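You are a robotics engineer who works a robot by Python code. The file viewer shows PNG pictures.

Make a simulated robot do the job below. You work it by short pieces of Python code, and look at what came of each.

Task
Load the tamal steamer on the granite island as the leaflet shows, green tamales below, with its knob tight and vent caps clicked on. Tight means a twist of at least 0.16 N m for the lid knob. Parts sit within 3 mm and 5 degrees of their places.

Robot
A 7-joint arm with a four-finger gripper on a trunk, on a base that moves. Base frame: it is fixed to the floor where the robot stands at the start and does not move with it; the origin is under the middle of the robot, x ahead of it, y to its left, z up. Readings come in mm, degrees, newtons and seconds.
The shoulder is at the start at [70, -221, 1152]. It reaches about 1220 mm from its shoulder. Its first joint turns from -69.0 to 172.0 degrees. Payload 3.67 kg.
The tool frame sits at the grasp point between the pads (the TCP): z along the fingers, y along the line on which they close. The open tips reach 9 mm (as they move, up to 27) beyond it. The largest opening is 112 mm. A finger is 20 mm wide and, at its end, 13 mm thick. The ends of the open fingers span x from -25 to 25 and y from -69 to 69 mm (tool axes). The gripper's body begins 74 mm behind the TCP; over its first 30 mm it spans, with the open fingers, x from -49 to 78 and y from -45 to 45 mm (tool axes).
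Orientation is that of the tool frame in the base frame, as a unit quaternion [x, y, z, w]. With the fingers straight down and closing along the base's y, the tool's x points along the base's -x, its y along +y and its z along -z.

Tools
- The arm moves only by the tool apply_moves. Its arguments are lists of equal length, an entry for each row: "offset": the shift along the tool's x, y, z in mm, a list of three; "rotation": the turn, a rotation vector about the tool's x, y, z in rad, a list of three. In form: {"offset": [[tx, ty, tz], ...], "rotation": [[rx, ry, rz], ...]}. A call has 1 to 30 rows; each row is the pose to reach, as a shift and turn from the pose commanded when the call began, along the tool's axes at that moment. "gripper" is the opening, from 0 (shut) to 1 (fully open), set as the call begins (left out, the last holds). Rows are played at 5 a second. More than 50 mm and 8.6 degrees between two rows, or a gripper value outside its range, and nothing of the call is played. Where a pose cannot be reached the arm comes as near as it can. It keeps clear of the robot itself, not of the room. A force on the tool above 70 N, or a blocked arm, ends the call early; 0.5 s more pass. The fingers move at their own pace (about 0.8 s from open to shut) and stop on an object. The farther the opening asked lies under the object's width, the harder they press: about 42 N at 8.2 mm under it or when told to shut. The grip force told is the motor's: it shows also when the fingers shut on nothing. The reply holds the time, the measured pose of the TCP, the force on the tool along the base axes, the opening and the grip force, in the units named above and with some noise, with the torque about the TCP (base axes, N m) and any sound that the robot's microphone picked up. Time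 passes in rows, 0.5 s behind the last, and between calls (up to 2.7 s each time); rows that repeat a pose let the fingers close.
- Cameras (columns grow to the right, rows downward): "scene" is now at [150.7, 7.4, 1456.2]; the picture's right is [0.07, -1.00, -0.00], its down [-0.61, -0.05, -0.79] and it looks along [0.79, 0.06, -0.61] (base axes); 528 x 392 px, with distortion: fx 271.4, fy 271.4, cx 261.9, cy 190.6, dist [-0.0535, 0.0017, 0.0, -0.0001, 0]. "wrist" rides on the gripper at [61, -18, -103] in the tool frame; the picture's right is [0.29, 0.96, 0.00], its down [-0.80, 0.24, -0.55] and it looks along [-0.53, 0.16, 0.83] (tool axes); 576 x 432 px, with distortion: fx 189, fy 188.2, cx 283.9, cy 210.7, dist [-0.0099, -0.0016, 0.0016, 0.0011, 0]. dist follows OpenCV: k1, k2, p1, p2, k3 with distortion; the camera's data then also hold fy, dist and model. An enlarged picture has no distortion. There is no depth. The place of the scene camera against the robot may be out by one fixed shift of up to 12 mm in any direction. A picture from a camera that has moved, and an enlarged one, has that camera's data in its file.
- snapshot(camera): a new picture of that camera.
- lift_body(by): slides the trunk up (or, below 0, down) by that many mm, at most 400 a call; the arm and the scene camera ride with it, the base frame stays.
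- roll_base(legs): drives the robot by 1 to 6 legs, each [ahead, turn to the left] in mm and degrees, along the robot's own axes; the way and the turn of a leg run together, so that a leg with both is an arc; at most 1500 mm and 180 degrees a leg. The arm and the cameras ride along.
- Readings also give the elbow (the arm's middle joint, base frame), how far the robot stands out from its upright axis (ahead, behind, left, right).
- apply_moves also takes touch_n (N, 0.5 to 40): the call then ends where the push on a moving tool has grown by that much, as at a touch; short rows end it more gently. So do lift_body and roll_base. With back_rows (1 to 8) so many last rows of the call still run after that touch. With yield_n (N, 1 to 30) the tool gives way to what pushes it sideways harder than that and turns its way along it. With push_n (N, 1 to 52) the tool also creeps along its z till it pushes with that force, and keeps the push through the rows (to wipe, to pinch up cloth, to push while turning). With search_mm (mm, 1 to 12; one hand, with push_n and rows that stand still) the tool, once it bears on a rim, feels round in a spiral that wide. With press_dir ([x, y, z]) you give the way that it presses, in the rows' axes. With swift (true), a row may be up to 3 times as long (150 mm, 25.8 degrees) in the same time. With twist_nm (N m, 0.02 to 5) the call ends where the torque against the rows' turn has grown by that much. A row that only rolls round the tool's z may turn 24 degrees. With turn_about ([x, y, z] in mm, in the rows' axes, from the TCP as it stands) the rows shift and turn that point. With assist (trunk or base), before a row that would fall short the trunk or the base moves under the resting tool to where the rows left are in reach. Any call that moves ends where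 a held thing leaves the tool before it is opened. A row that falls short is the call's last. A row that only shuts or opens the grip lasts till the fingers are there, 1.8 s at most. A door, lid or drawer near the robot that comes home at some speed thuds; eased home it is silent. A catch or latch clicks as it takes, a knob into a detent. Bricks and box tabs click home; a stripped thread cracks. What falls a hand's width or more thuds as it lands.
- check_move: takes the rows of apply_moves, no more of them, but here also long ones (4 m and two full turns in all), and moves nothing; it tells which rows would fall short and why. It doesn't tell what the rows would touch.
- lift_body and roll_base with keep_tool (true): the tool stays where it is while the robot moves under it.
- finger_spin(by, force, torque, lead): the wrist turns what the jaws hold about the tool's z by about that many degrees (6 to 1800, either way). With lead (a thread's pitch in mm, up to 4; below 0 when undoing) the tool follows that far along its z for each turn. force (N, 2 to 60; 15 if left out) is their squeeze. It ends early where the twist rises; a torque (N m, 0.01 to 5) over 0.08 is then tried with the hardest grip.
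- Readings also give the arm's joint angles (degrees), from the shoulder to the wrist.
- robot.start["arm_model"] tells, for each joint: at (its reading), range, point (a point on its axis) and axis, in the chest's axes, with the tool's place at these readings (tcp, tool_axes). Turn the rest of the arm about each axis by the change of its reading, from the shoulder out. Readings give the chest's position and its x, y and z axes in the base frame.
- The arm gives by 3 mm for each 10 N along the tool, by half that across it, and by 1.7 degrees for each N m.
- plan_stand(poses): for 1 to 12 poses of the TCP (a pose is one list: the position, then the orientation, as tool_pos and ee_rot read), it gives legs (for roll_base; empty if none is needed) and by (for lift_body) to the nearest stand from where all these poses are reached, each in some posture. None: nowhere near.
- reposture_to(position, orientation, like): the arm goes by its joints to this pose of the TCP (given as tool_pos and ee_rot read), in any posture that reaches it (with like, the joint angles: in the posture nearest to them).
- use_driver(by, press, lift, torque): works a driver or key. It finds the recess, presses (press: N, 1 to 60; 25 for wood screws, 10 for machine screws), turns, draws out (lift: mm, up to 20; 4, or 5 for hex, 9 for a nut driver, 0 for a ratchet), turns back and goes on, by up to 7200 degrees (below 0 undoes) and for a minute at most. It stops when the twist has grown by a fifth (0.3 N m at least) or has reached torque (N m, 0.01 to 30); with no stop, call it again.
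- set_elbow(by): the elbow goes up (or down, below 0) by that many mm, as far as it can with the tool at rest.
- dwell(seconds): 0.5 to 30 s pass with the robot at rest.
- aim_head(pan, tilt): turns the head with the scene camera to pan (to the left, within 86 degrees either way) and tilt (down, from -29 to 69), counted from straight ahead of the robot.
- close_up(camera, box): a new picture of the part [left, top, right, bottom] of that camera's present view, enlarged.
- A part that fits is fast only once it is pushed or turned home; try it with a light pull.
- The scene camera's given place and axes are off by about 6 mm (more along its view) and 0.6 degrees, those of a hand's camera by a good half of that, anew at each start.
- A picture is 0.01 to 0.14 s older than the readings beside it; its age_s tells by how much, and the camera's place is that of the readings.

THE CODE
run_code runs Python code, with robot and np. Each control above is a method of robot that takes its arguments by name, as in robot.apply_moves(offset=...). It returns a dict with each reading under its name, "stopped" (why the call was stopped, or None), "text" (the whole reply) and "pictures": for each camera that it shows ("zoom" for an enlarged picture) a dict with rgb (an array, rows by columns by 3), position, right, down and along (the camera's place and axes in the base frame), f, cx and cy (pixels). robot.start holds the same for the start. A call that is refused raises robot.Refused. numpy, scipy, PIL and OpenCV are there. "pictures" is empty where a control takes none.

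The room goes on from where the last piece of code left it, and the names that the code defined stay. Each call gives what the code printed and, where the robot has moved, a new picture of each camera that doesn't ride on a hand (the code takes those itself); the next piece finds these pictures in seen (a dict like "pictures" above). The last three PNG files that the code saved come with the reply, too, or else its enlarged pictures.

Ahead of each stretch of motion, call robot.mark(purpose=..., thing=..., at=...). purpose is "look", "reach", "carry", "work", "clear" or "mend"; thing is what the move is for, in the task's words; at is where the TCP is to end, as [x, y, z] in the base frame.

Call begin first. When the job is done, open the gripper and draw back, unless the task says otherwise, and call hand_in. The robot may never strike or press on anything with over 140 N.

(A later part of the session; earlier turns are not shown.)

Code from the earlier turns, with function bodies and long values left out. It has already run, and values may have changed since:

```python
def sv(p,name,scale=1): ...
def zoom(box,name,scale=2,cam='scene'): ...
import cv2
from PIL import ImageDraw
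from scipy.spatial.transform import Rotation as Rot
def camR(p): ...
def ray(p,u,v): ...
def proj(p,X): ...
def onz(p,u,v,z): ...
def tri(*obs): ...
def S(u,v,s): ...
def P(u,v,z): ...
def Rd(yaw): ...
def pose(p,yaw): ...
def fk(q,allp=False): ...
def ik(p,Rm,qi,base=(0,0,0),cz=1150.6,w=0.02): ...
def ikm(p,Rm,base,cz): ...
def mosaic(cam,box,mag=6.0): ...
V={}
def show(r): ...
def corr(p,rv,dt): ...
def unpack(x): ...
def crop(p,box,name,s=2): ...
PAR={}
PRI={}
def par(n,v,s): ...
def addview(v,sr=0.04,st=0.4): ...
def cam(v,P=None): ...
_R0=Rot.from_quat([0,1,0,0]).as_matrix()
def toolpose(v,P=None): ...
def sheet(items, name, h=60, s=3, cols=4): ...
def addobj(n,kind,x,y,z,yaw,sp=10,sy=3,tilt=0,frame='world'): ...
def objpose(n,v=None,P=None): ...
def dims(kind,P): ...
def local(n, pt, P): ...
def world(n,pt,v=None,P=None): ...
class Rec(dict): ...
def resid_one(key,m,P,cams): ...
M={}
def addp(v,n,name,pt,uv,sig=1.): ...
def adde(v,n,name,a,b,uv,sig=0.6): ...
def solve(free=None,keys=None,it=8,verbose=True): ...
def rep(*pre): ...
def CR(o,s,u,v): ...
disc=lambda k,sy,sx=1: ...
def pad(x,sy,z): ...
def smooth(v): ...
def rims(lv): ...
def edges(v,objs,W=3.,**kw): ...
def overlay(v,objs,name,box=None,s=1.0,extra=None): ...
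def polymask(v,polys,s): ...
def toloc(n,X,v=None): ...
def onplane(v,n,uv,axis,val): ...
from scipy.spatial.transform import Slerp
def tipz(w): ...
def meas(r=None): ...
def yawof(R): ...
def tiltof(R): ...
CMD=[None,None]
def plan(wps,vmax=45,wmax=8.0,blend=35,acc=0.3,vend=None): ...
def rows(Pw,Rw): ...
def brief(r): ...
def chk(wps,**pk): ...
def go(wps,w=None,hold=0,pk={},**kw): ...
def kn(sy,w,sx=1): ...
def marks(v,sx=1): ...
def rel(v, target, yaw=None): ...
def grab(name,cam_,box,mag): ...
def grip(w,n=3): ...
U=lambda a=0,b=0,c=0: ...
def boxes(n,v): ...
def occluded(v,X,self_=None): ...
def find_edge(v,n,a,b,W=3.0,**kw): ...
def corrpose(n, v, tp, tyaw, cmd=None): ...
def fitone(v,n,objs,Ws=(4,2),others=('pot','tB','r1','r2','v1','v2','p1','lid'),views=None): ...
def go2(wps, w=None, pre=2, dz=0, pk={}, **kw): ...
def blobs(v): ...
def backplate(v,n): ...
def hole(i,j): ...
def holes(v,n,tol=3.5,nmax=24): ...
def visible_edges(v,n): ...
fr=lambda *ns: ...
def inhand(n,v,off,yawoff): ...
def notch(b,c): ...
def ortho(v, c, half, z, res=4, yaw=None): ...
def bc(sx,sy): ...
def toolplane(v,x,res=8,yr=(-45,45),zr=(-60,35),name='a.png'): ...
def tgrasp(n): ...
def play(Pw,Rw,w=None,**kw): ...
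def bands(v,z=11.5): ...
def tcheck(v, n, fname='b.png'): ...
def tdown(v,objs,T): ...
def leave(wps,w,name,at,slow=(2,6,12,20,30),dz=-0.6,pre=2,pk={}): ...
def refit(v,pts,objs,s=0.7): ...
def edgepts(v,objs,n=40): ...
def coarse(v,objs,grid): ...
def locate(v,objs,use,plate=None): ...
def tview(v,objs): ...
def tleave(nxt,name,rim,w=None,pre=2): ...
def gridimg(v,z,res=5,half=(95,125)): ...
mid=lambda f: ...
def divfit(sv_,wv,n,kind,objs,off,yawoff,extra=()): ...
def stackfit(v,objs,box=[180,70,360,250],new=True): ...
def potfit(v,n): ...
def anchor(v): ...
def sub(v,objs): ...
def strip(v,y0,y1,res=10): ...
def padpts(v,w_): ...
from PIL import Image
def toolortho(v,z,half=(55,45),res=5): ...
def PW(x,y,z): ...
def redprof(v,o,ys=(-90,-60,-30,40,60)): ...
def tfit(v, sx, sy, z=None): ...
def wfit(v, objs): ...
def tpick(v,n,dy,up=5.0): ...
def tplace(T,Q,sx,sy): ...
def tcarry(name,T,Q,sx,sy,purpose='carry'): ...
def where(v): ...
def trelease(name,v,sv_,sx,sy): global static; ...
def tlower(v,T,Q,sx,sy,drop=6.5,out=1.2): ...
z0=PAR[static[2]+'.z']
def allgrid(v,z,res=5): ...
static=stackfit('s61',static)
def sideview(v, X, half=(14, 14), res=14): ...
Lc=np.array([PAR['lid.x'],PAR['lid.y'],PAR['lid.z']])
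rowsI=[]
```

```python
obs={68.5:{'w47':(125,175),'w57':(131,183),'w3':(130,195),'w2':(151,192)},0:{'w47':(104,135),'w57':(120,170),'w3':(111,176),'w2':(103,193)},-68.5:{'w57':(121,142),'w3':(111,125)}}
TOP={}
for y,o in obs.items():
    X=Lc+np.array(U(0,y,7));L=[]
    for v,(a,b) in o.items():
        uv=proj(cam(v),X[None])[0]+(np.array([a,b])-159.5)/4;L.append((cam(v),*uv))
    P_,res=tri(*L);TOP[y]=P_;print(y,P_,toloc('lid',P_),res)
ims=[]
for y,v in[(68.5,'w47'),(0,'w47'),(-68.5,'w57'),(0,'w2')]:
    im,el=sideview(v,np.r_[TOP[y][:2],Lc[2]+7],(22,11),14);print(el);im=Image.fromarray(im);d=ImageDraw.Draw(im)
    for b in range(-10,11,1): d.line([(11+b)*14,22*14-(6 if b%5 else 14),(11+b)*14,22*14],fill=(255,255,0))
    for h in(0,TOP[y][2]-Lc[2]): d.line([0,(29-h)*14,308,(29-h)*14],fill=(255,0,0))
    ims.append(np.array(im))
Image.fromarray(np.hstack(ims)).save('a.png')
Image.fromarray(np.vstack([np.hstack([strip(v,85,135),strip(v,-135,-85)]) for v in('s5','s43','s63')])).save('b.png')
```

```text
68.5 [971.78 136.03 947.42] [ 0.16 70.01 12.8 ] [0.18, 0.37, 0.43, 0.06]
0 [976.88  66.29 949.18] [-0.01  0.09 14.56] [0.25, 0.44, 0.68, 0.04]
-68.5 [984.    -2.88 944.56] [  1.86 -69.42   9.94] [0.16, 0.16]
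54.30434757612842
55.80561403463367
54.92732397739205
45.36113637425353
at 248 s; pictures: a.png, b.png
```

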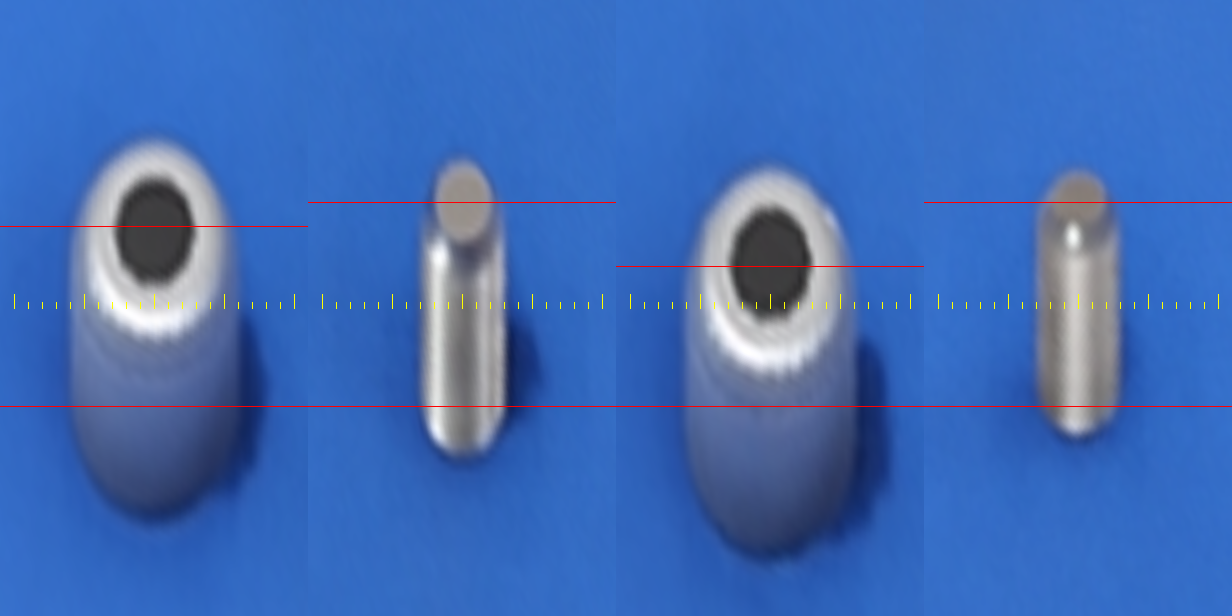

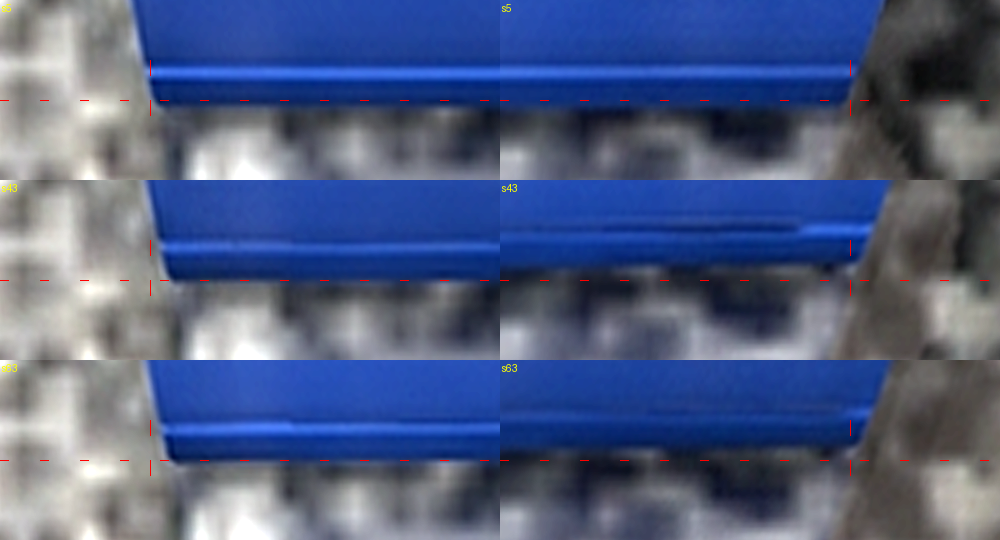

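```python
Ly=PAR['lid.yaw']+90;Rl=Rd(Ly);stud=np.array([976.9,66.25,934.6])
gl=stud+Rl.apply([-15,0,0])+[0,0,27.7];print(gl)
p0=CMD[0].copy();R0=CMD[1];mid=lambda f:Slerp([0,1],Rot.concatenate([R0,Rl]))(f)
r=leave([(np.r_[p0[:2],1174],R0,16),(np.r_[gl[0]-25,gl[1]+2,1172],mid(0.9),70),(gl+[0,0,34],Rl)],None,'lid',gl,pre=0,slow=(3,9,18,30),pk=dict(acc=0.35,vend=0.28))
static=stackfit('s64',static)
grab('w64','wrist',[60,0,520,330],3)
V['w64']['objs']=['lid']
overlay('w64',['lid'],'b.png',None,1.0,extra=[stud+[0,0,14],Lc+np.array(U(0,70,12)),Lc+np.array(U(0,-70,12))])
allgrid('s64',z0+25.5).save('c.png')
```

```text
[975.77  81.21 962.3 ]
rows 16
t=252.0 stop=None pos=[977.0, 79.5, 997.9] F=[-0.1, 0.0, -0.3] T=[0.0, 0.01, 0.0] w=51.5 g=0.0 q=[113.7, 32.5, 57.9, 81.3, -66.8, -75.7, -37.0]
   > joints allow a turn about the tool's z of: [270.0, -130.0]
   tcp [976.68  79.96 997.48] yaw 94.33 tilt [-0.05  0.04] err [ 0.91 -1.25  1.18] yawerr 0.01
elbow [695.1, -300.1, 1325.1]
s64 anchors 20 rms px 0.26
t2_s64 in pot frame [  0.75  -0.29 111.54] yaw 0.19
q2_s64 in pot frame [ 1.62  0.53 63.14] yaw 0.14
R2_s64 in pot frame [ 1.58  0.63 98.84] yaw -2.1
W2_s64 in pot frame [-0.6   0.51 98.84] yaw 0.36
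at 252 s; pictures: scene, a.png, b.png, c.png
```

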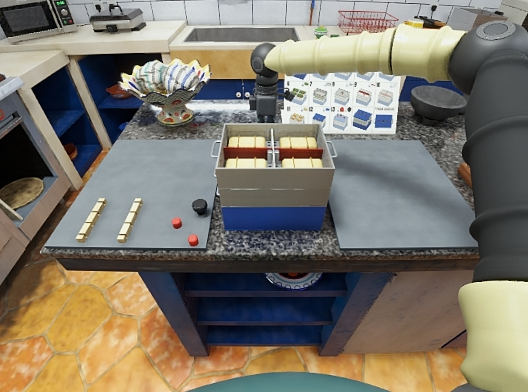

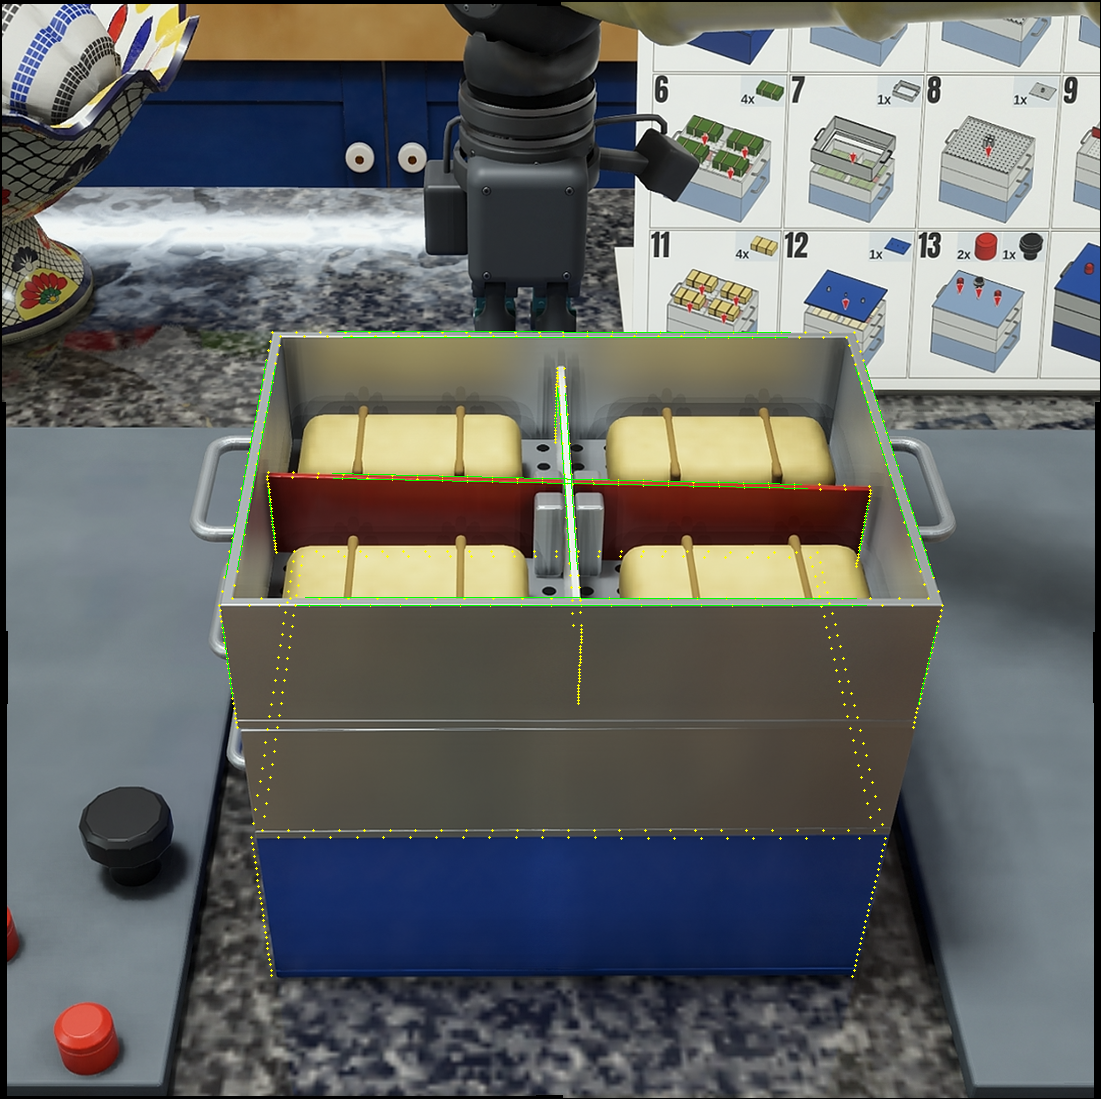

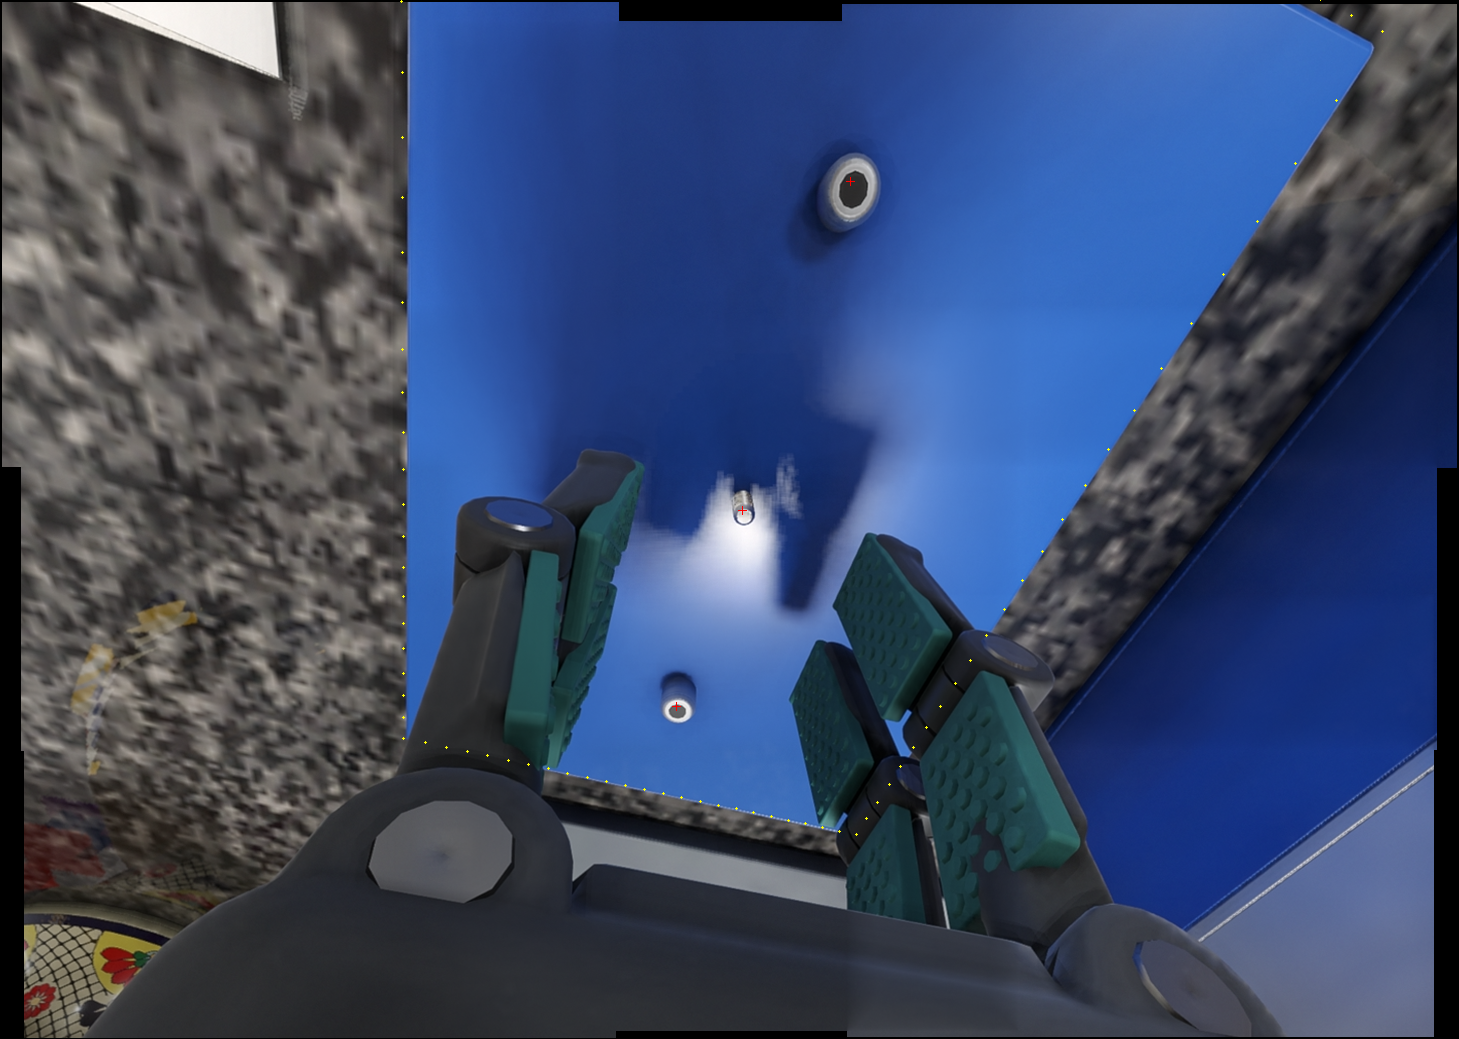

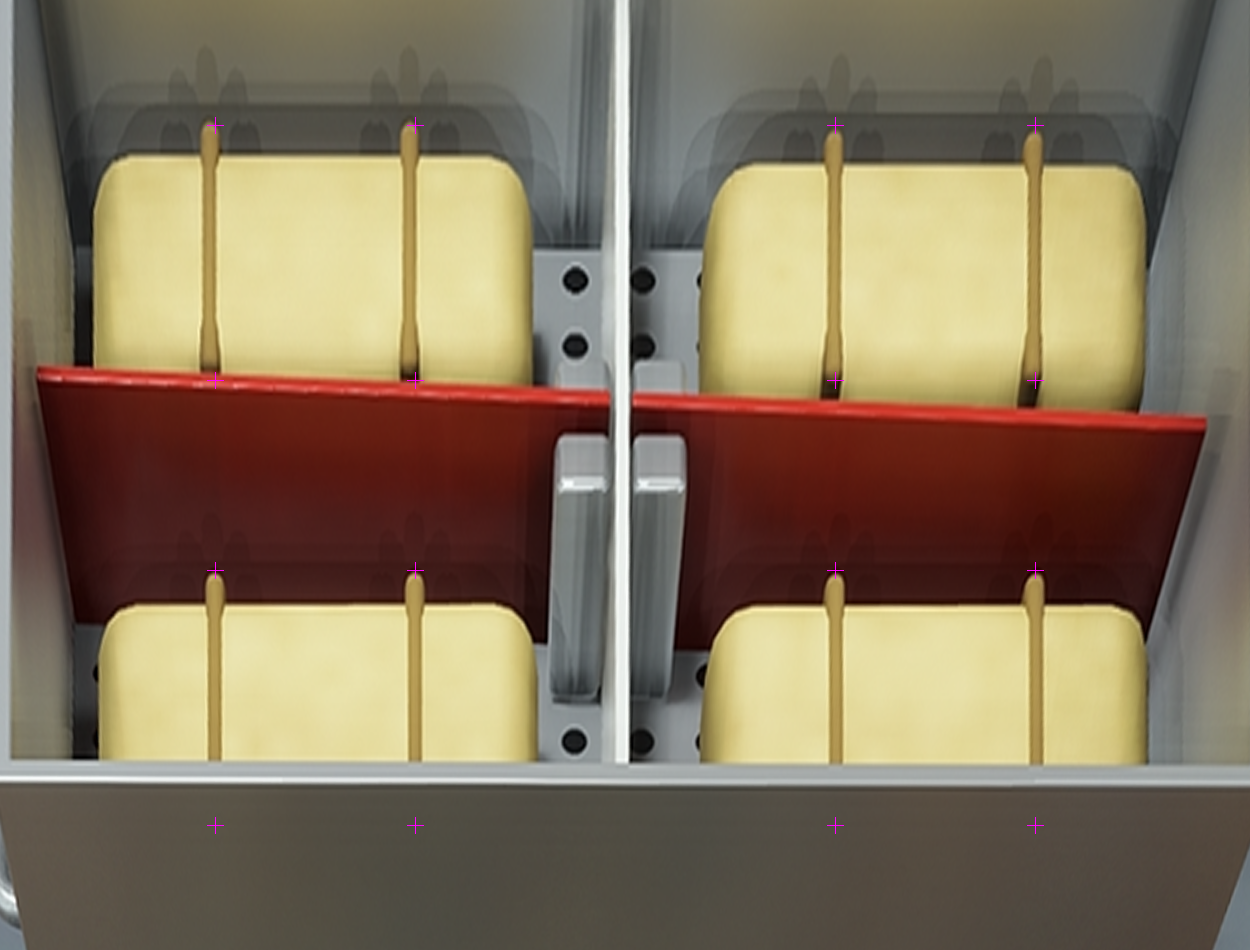

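```python
print({k:round(v,2) for k,v in PAR.items() if k.startswith(('lid','tier','pot'))})
def blob(v,uv,rad):
    im=V[v]['rgb'].astype(float).mean(2);u,w=uv
    for it in range(4):
        yy,xx=np.mgrid[int(w-rad*1.5):int(w+rad*1.5)+1,int(u-rad*1.5):int(u+rad*1.5)+1];s=im[yy,xx]
        from scipy.ndimage import label
        th_=(s[int(rad*1.5),int(rad*1.5)]+np.percentile(s,90))/2;lb,_=label(s<th_);m=lb==lb[int(rad*1.5),int(rad*1.5)]
        u,w=xx[m].mean(),yy[m].mean()
    return np.array([u,w]),m.sum()
for X in(Lc+np.array(U(0,70,12)),Lc+np.array(U(0,-70,12))):
    uv=proj(cam('w64'),X[None])[0];print(uv,blob('w64',uv+[2,4],20))
```

```text
{'pot.t': np.float64(3.84), 'pot.H': np.float64(82.95), 'tier.t': np.float64(3.8), 'tier.H': np.float64(55.26), 'lid.L': np.float64(245.6), 'lid.W': np.float64(185.26), 'pot.x': np.float64(737.57), 'pot.y': np.float64(48.43), 'pot.z': np.float64(1003.9), 'pot.yaw': np.float64(4.29), 'lid.x': np.float64(976.9), 'lid.y': np.float64(66.21), 'lid.z': np.float64(934.62), 'lid.yaw': np.float64(4.33)}
[676.01 706.99] (array([676.85, 711.03]), np.int64(163))
[850.6  181.14] (array([853.08, 189.19]), np.int64(816))
at 252 s; pictures: none, as the robot has not moved
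```

```python
par('vent.h',12.,1.0);par('vent.y',70.,0.5)
def VP(s): return lambda P:(0,s*P['vent.y'],P['vent.h'])
def ventpts(v,n,rads=(9,20),sig=0.6):
    for s,rad in zip((1,-1),rads):
        uv=proj(cam(v),world(n,VP(s),v)[None])[0]
        H_,W_=V[v]['rgb'].shape[:2]
        if not(40<uv[0]<W_-40 and 40<uv[1]<H_-40): continue
        b,cnt=blob(v,uv,rad);print('vent',s,uv.round(1),b.round(1),cnt)
        if np.linalg.norm(b-uv)<12: addp(v,n,'vent%d'%s,VP(s),b,sig)
def handlid(n,v,x,y,z,yaw=-90,tilt=1.0,extra=()):
    addobj(n,'lid',x,y,z,yaw,sp=3,sy=2,tilt=tilt,frame='hand');V[v]['objs']=[n]
    ventpts(v,n);solve(free=fr(n),keys=[k for k in M if k[0]==v and k[1]==n],verbose=False)
    for W in(5,3):
        edges(v,[n],W);solve(free=lambda k:k.startswith(n+'.') or k in extra,keys=[k for k in M if k[0]==v and k[1]==n],verbose=W==3)
    rep(n)
R_,t_=toolpose('w64');l=(R_@_R0.T).T@(Lc-t_);print(l)
handlid('hl0','w64',l[0]+1,l[1],l[2],tilt=0.15,extra=('vent.h','vent.y'));print(PAR['vent.h'],PAR['vent.y'])
overlay('w64',['hl0'],'b.png',None,1.0,extra=[world('hl0',lambda P:(0,0,14),'w64'),world('hl0',VP(1),'w64'),world('hl0',VP(-1),'w64')])
```

```text
[-14.16   0.49 -62.46]
vent 1 [675.4 709.2] [677.  710.9] 187
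vent -1 [848.3 187.2] [853.1 189.2] 816
n 10 median|r| 0.17
hl0 x=-12.82(0.14) y=1.31(0.10) z=-62.83(0.18) yaw=-90.15(0.06) rx=-0.01(0.11) ry=-0.13(0.09)
12.278203782602086 70.32887769800345
at 252 s; pictures: b.png
```

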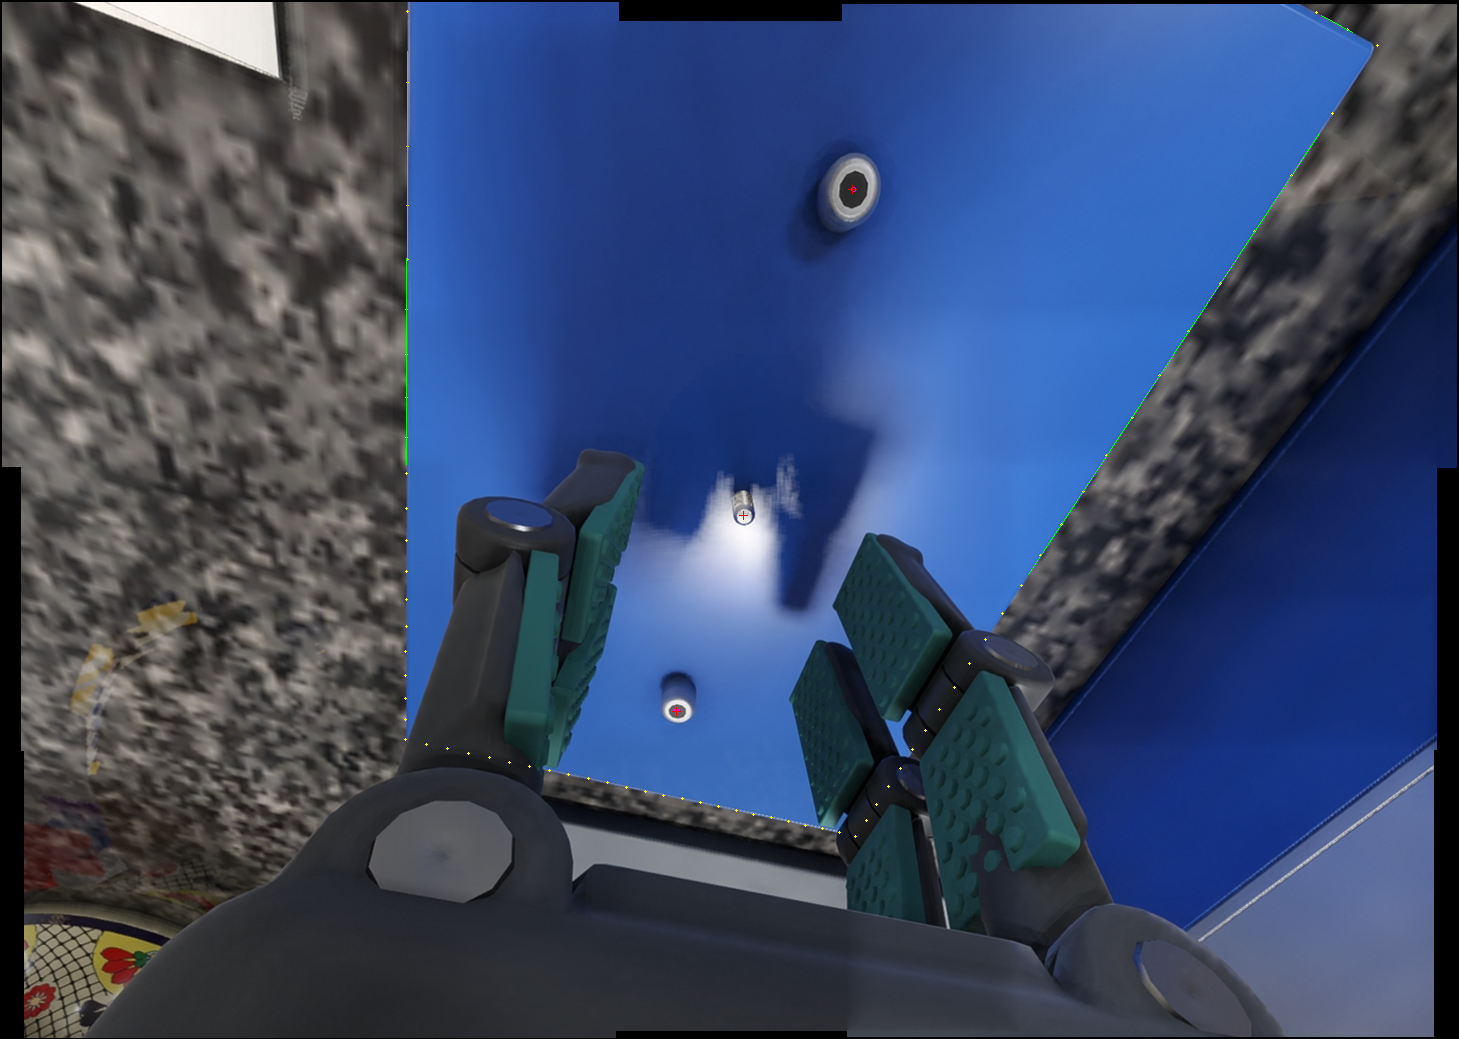

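```python
s_=world('hl0',(0,0,0),'w64');print(s_)
p,R=rel('w64',s_+Rl.apply([-15,0,0])+[0,0,28.0],Rl)
r=go([(p+[0,0,14],R,2),(p,R)],w=16,pk=dict(vmax=8,acc=0.6,vend=0.3),touch_n=3)
grab('w65','wrist',[60,0,520,330],3)
handlid('hl1','w65',-15,0,-28,tilt=0.15)
overlay('w65',['hl1'],'b.png',None,1.0,extra=[world('hl1',lambda P:(0,0,14),'w65'),world('hl1',VP(1),'w65'),world('hl1',VP(-1),'w65')])
```

```text
[975.98  67.48 934.25]
rows 6
t=254.4 stop=stopped in row 6: the force on the tool changed by as much as was asked; the commanded pose now lies on the row's line, as far along as the tool got pos=[973.3, 82.1, 962.5] F=[0.2, 0.4, 1.8] T=[0.05, -0.05, 0.02] w=15.6 g=0.0 q=[111.7, 32.3, 57.3, 81.9, -68.1, -73.4, -36.2]
   > joints allow a turn about the tool's z of: [270.0, -140.0]
   > stopped in row 6: the force on the tool changed by as much as was asked; the commanded pose now lies on the row's line, as far along as the tool got
   tcp [974.25  82.32 962.28] yaw 94.35 tilt [0.03 0.06] err [-0.91  0.34 -0.39] yawerr 0.02
   commanded now [975.17  81.98 962.66]
vent 1 [667.8 779.7] [664.6 775.8] 247
vent -1 [896.1 131.9] [892.6 124.6] 1594
n 8 median|r| 0.11
hl1 x=-15.70(0.06) y=-1.00(0.07) z=-28.53(0.09) yaw=-90.13(0.05) rx=-0.00(0.08) ry=-0.10(0.07)
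at 254 s; pictures: scene, b.png
```

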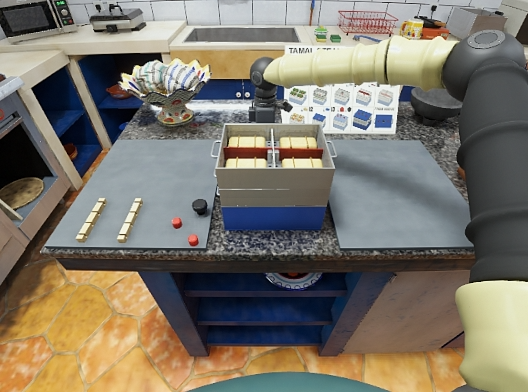

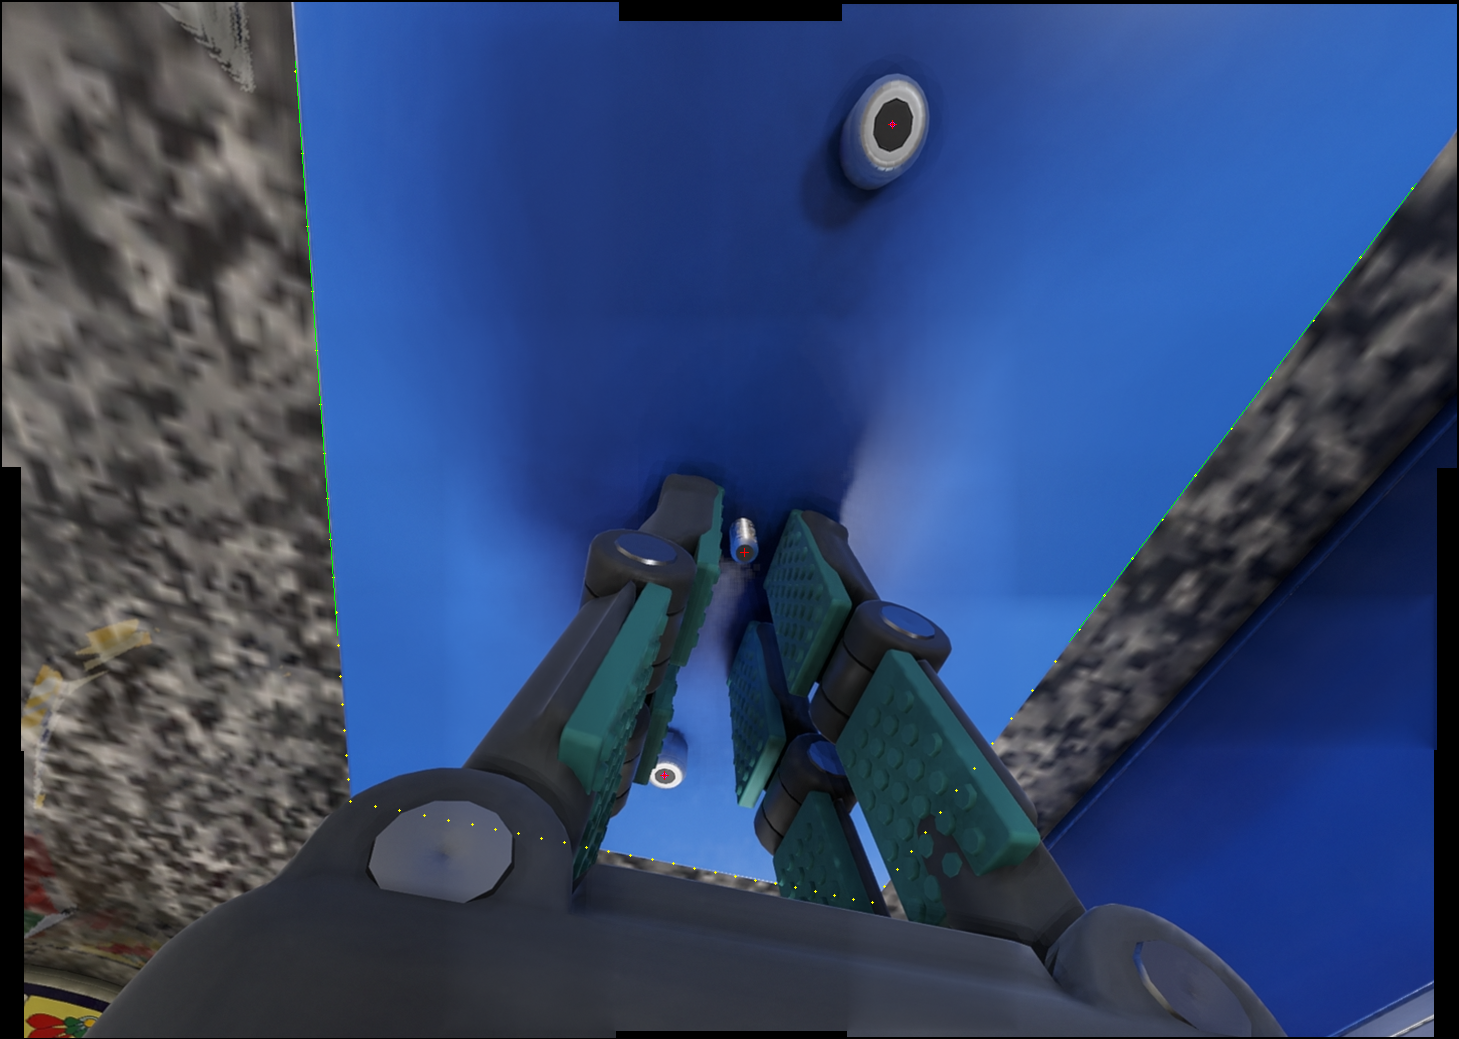

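```python
r=grip(0,2);print(r['text'].split('joint angles')[0])
grab('w66','wrist',[60,0,520,330],3)
def ventpts(v,n,rads=(9,20),sig=0.6,which=(1,-1)):
    for s,rad in zip((1,-1),rads):
        if s not in which: continue
        uv=proj(cam(v),world(n,VP(s),v)[None])[0]
        H_,W_=V[v]['rgb'].shape[:2]
        if not(40<uv[0]<W_-40 and 40<uv[1]<H_-40): continue
        b,cnt=blob(v,uv,rad);print('vent',s,uv.round(1),b.round(1),cnt)
        if np.linalg.norm(b-uv)<16: addp(v,n,'vent%d'%s,VP(s),b,sig)
def handlid(n,v,x,y,z,yaw=-90,tilt=1.0,which=(-1,),spx=0.5,rads=(9,26)):
    addobj(n,'lid',x,y,z,yaw,sp=3,sy=2,tilt=tilt,frame='hand');V[v]['objs']=[n];PRI[n+'.x']=(x,spx);PRI[n+'.y']=(y,spx)
    ventpts(v,n,which=which,rads=rads);ks=lambda:[k for k in M if k[0]==v and k[1]==n]
    if ks(): solve(free=fr(n),keys=ks(),verbose=False)
    for W in(9,5,3):
        edges(v,[n],W);solve(free=fr(n),keys=ks(),verbose=W==3)
    rep(n)
    overlay(v,[n],'b.png',None,1.0,extra=[world(n,lambda P:(0,0,14),v),world(n,VP(1),v),world(n,VP(-1),v)])
handlid('hl2','w66',-15.7,0,-28.5,tilt=0.3)
```

```text
t=255.1 stop=None pos=[973.6, 82.5, 962.3] F=[0.6, -0.6, 0.7] T=[-0.04, -0.01, -0.02] w=5.4 g=40.8 q=[111.7, 32.3, 57.3, 81.9, -68.1, -73.4, -36.2]
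   > mean force: [0.1, -0.39, 1.02]
   > joints allow a turn about the tool's z of: [270.0, -140.0]
   tcp [974.56  82.72 962.02] yaw 94.34 tilt [0.02 0.06] err [-0.61  0.74 -0.64] yawerr 0.01
time_s: 255.1
tool_pos: [973.6, 82.5, 962.3]
ee_rot: [0.733, -0.68, 0.0, 0.001]
force: [0.6, -0.6, 0.7]
mean force: [0.1, -0.39, 1.02]
torque: [-0.04, -0.01, -0.02]
width: 5.4
grasp_force: 40.8

vent -1 [897.3 126.7] [900.6 124.8] 1602
n 6 median|r| 0.04
hl2 x=-15.95(0.07) y=0.09(0.11) z=-28.22(0.13) yaw=-90.16(0.08) rx=-0.01(0.11) ry=-0.12(0.08)
at 255 s; pictures: scene, b.png
```

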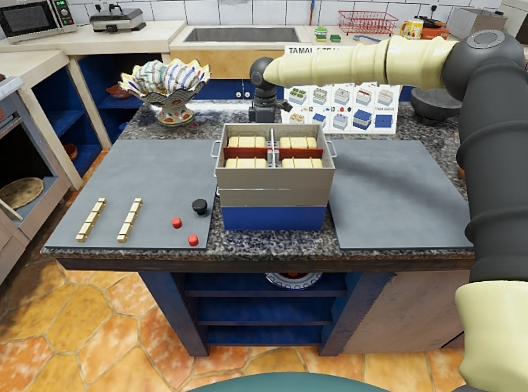

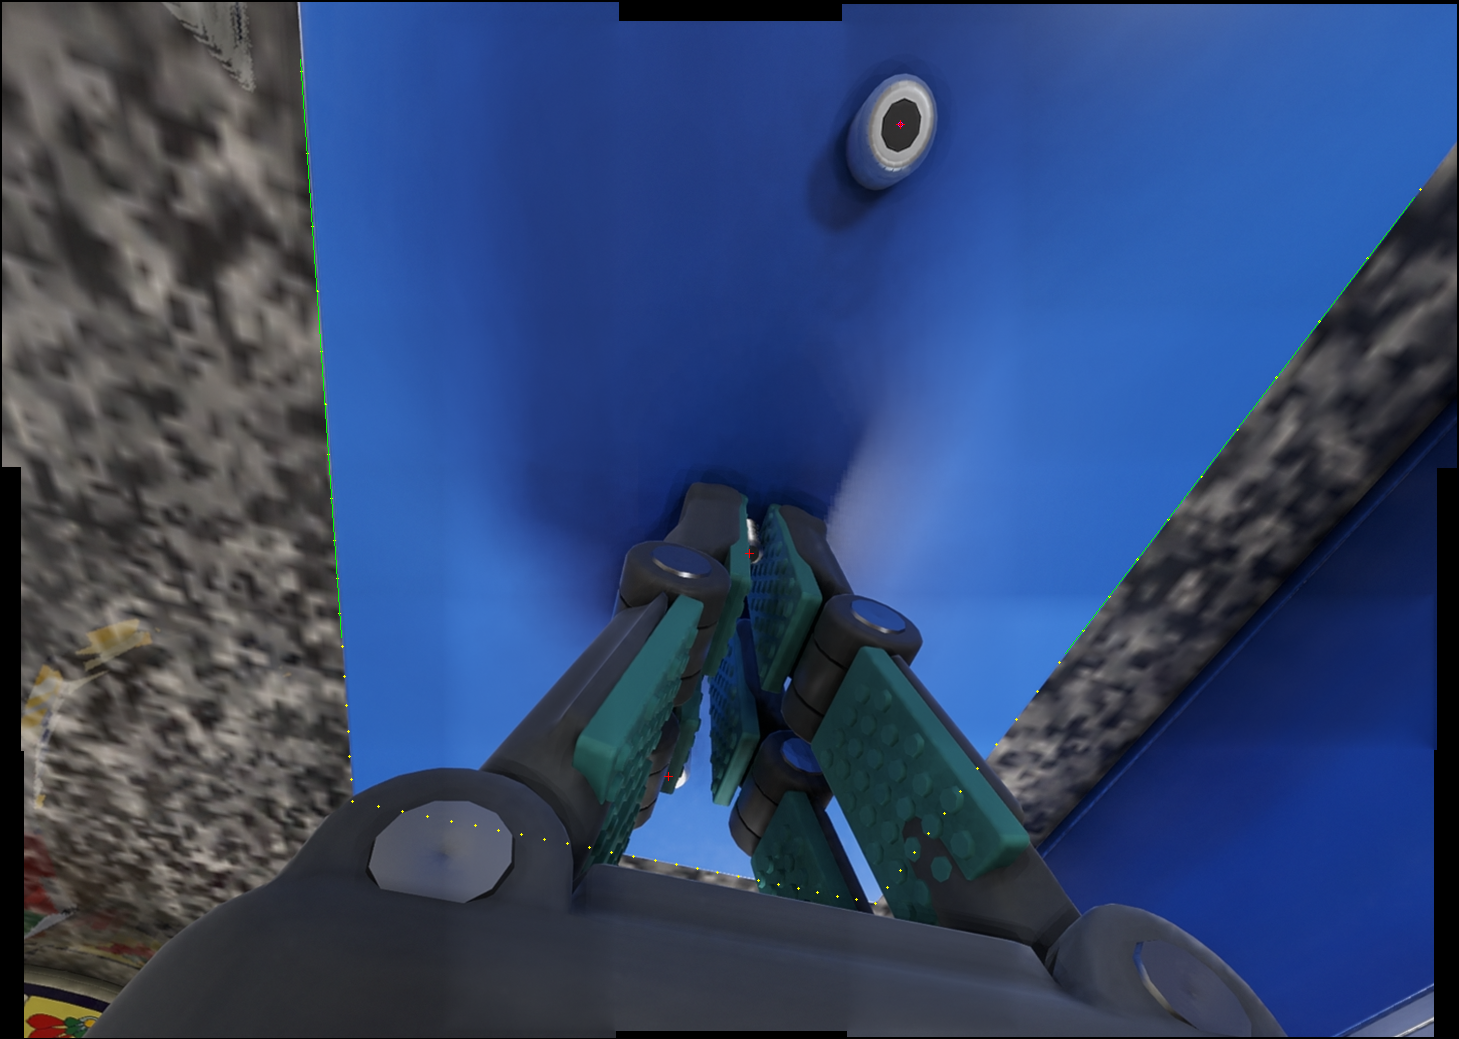

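```python
T2=static[1];tc=np.array([PAR[T2+'.x'],PAR[T2+'.y'],PAR[T2+'.z']]);Rt=Rd(PAR[T2+'.yaw']+90.16);print(tc,PAR[T2+'.yaw'])
seat=tc+Rt.apply([-15.95,0,0])+[0,0,3.5+28.2]
robot.mark(purpose='carry',thing='lid',at=seat.tolist())
p0=CMD[0].copy()
r=go([(np.r_[p0[:2]+[-4,0],1190],CMD[1],42),(np.r_[seat[:2]+[14,1],1184],Rt,13),(seat+[0,0,19],Rt)],pk=dict(vmax=34,acc=0.22))
print(r['text'].split('joint angles')[0])
grab('w67','wrist',[60,0,520,330],3);handlid('hl3','w67',-15.95,0,-28.2,tilt=1.0)
grab('s67','scene',[180,70,360,250],6);anchor('s67');Image.fromarray(V['s67']['rgb']).save('a.png')
```

```text
[ 738.33   48.2  1115.44] 4.479141329871274
rows 17
t=258.9 stop=None pos=[735.8, 65.0, 1165.3] F=[-0.3, 0.0, -4.3] T=[0.08, -0.01, -0.03] w=5.4 g=40.6 q=[134.1, 41.6, 62.1, 112.2, -59.1, -82.5, -16.8]
   > joints allow a turn about the tool's z of: [250.0, -160.0]
   tcp [ 736.68   64.96 1165.7 ] yaw 94.35 tilt [0.18 0.03] err [-0.36  0.86 -0.44] yawerr -0.29
time_s: 258.9
tool_pos: [735.8, 65.0, 1165.3]
ee_rot: [0.733, -0.68, -0.001, 0.001]
force: [-0.3, 0.0, -4.3]
torque: [0.08, -0.01, -0.03]
width: 5.4
grasp_force: 40.6

vent -1 [898.6 124. ] [900.6 124.8] 1591
n 6 median|r| 0.01
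hl3 x=-15.96(0.07) y=0.11(0.11) z=-28.28(0.14) yaw=-90.14(0.08) rx=-0.10(0.11) ry=-0.15(0.09)
s67 anchors 19 rms px 1.41
at 259 s; pictures: scene, b.png, a.png
```

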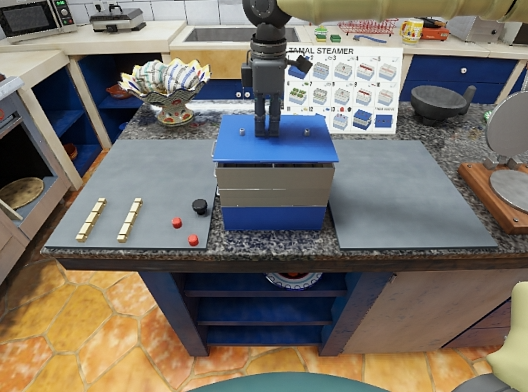

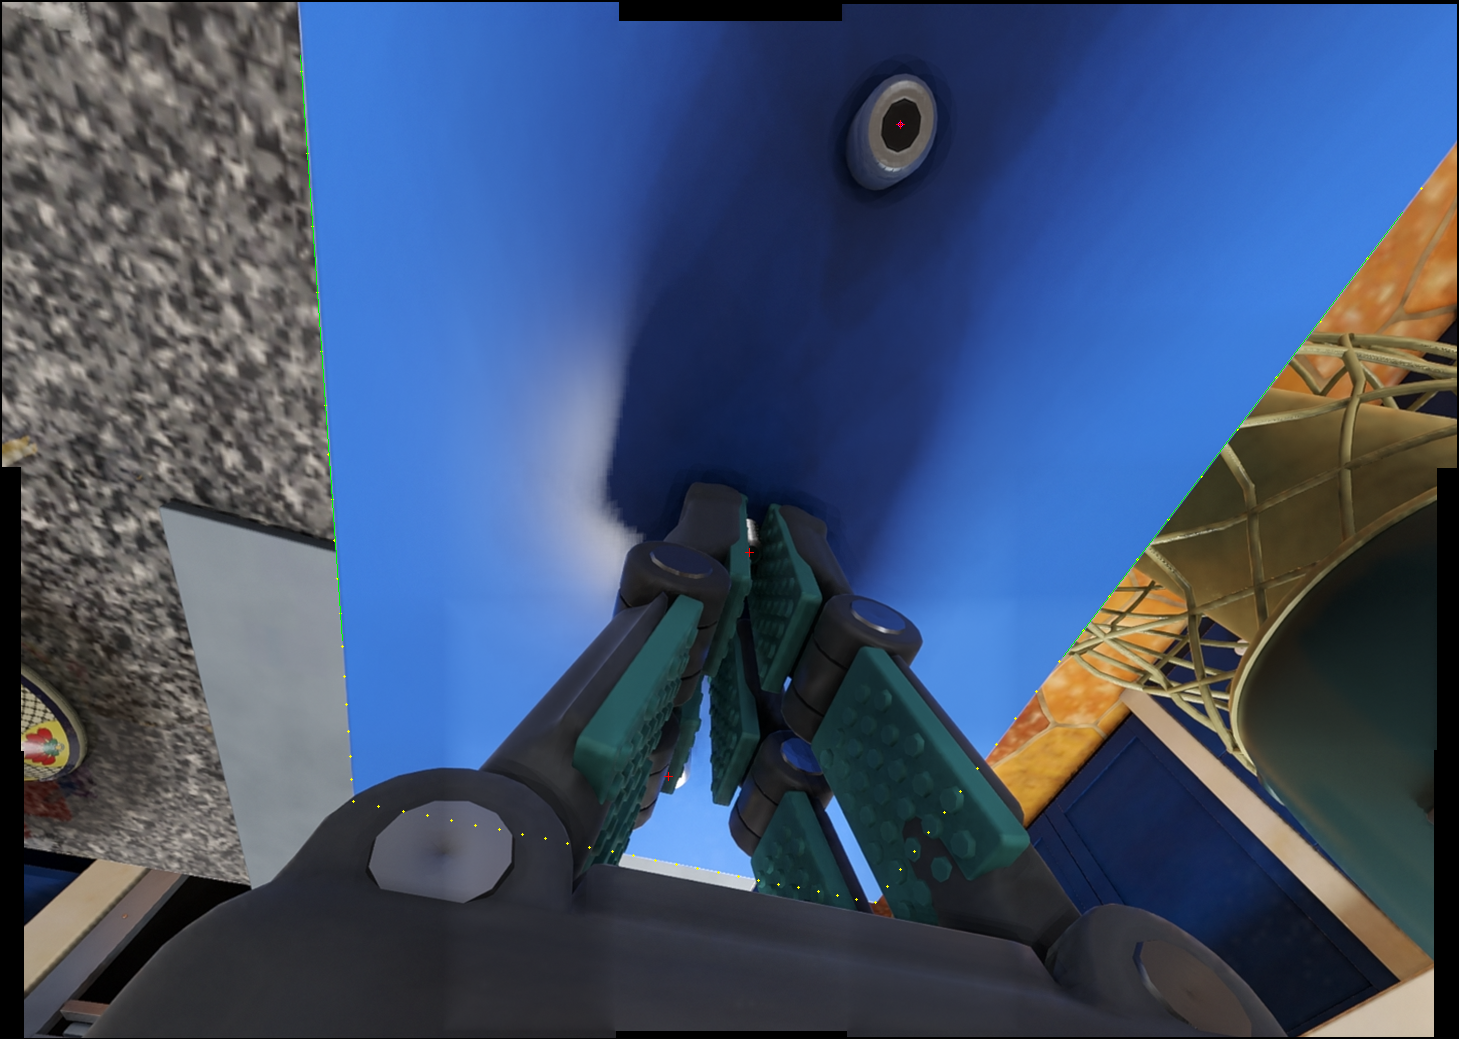

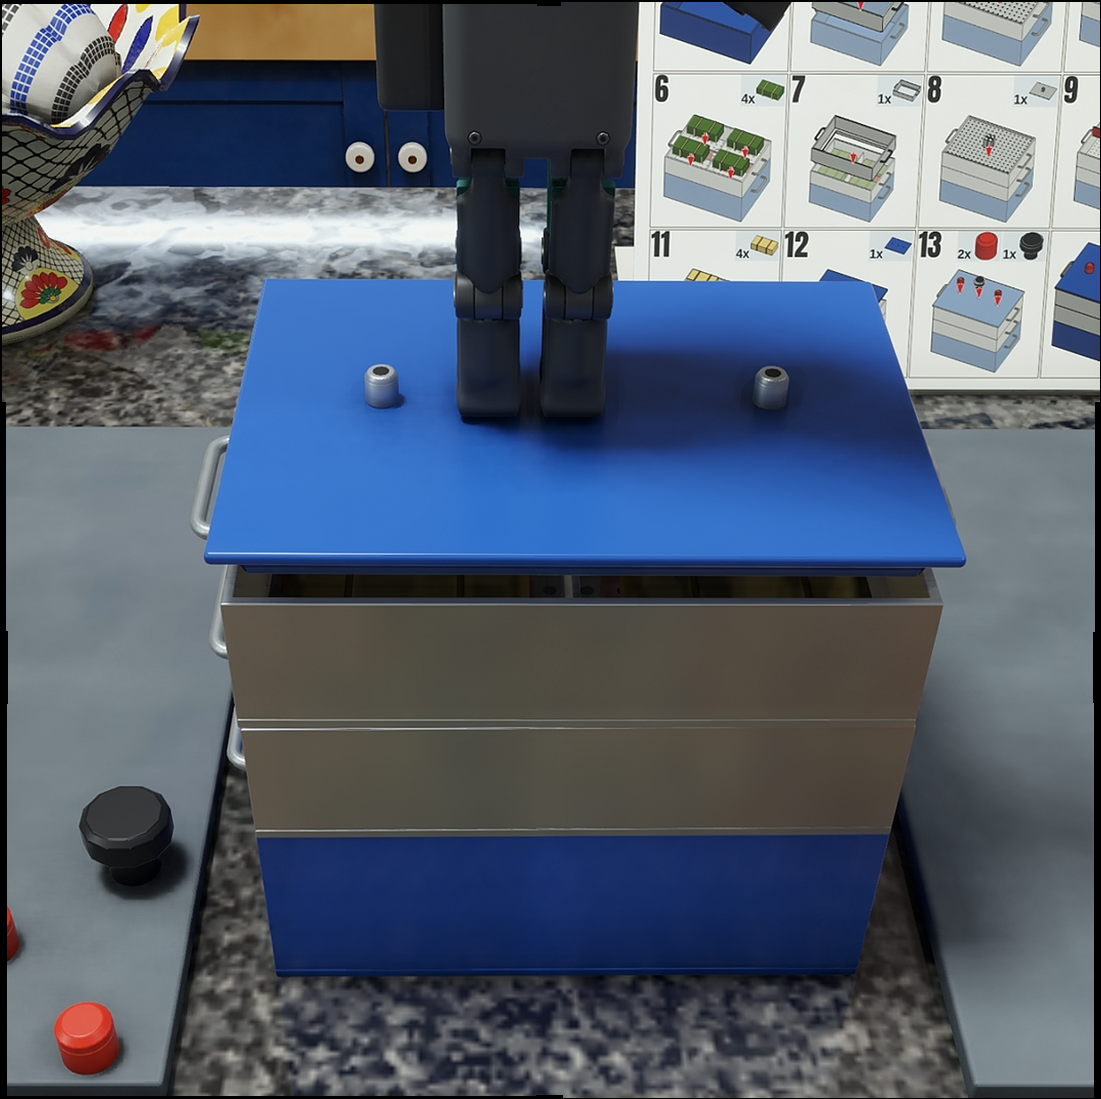

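```python
def scenelid(n,v,X,yaw,sz=0.6,tilt=0.25):
    addobj(n,'lid',*X,yaw,sp=2,sy=1,tilt=tilt);PRI[n+'.z']=(X[2],sz);V[v]['objs']=['pot',T2,n]
    for k in [k for k in M if k[0]==v and k[1]==n]: M.pop(k)
    ventpts(v,n,rads=(6,6),sig=0.7)
    solve(free=fr(n),keys=[k for k in M if k[0]==v and k[1]==n],verbose=False)
    for W in(4,2.5):
        for a,b in[((1,-1,'t'),(1,1,'t')),((-1,-1,'t'),(1,-1,'t')),((-1,1,'t'),(1,1,'t'))]: find_edge(v,n,a,b,W,tr=(0.03,0.97),minlen=40)
        solve(free=fr(n),keys=[k for k in M if k[0]==v and k[1]==n],verbose=W<3)
    rep(n);print('lid in tier frame',toloc(T2,world(n,(0,0,0))),'yaw',round(PAR[n+'.yaw']-PAR[T2+'.yaw'],2))
    overlay(v,[T2,n],'a.png',None,1.2,extra=[world(n,VP(1)),world(n,VP(-1))])
R_,t_=toolpose('w67');X=world('hl3',(0,0,0),'w67');print(X)
scenelid('L67','s67',X,PAR[T2+'.yaw']-0.2)
```

```text
[ 738.66   49.08 1137.76]
vent 1 [375.8 370.1] [380.5 370.6] 118
vent -1 [769.3 371. ] [772.6 372.5] 115
n 10 median|r| 0.33
L67 x=739.76(0.51) y=47.76(0.11) z=1136.67(0.25) yaw=4.28(0.09) rx=0.17(0.09) ry=0.06(0.11)
lid in tier frame [ 1.39 -0.55 21.23] yaw -0.2
at 259 s; pictures: a.png
```

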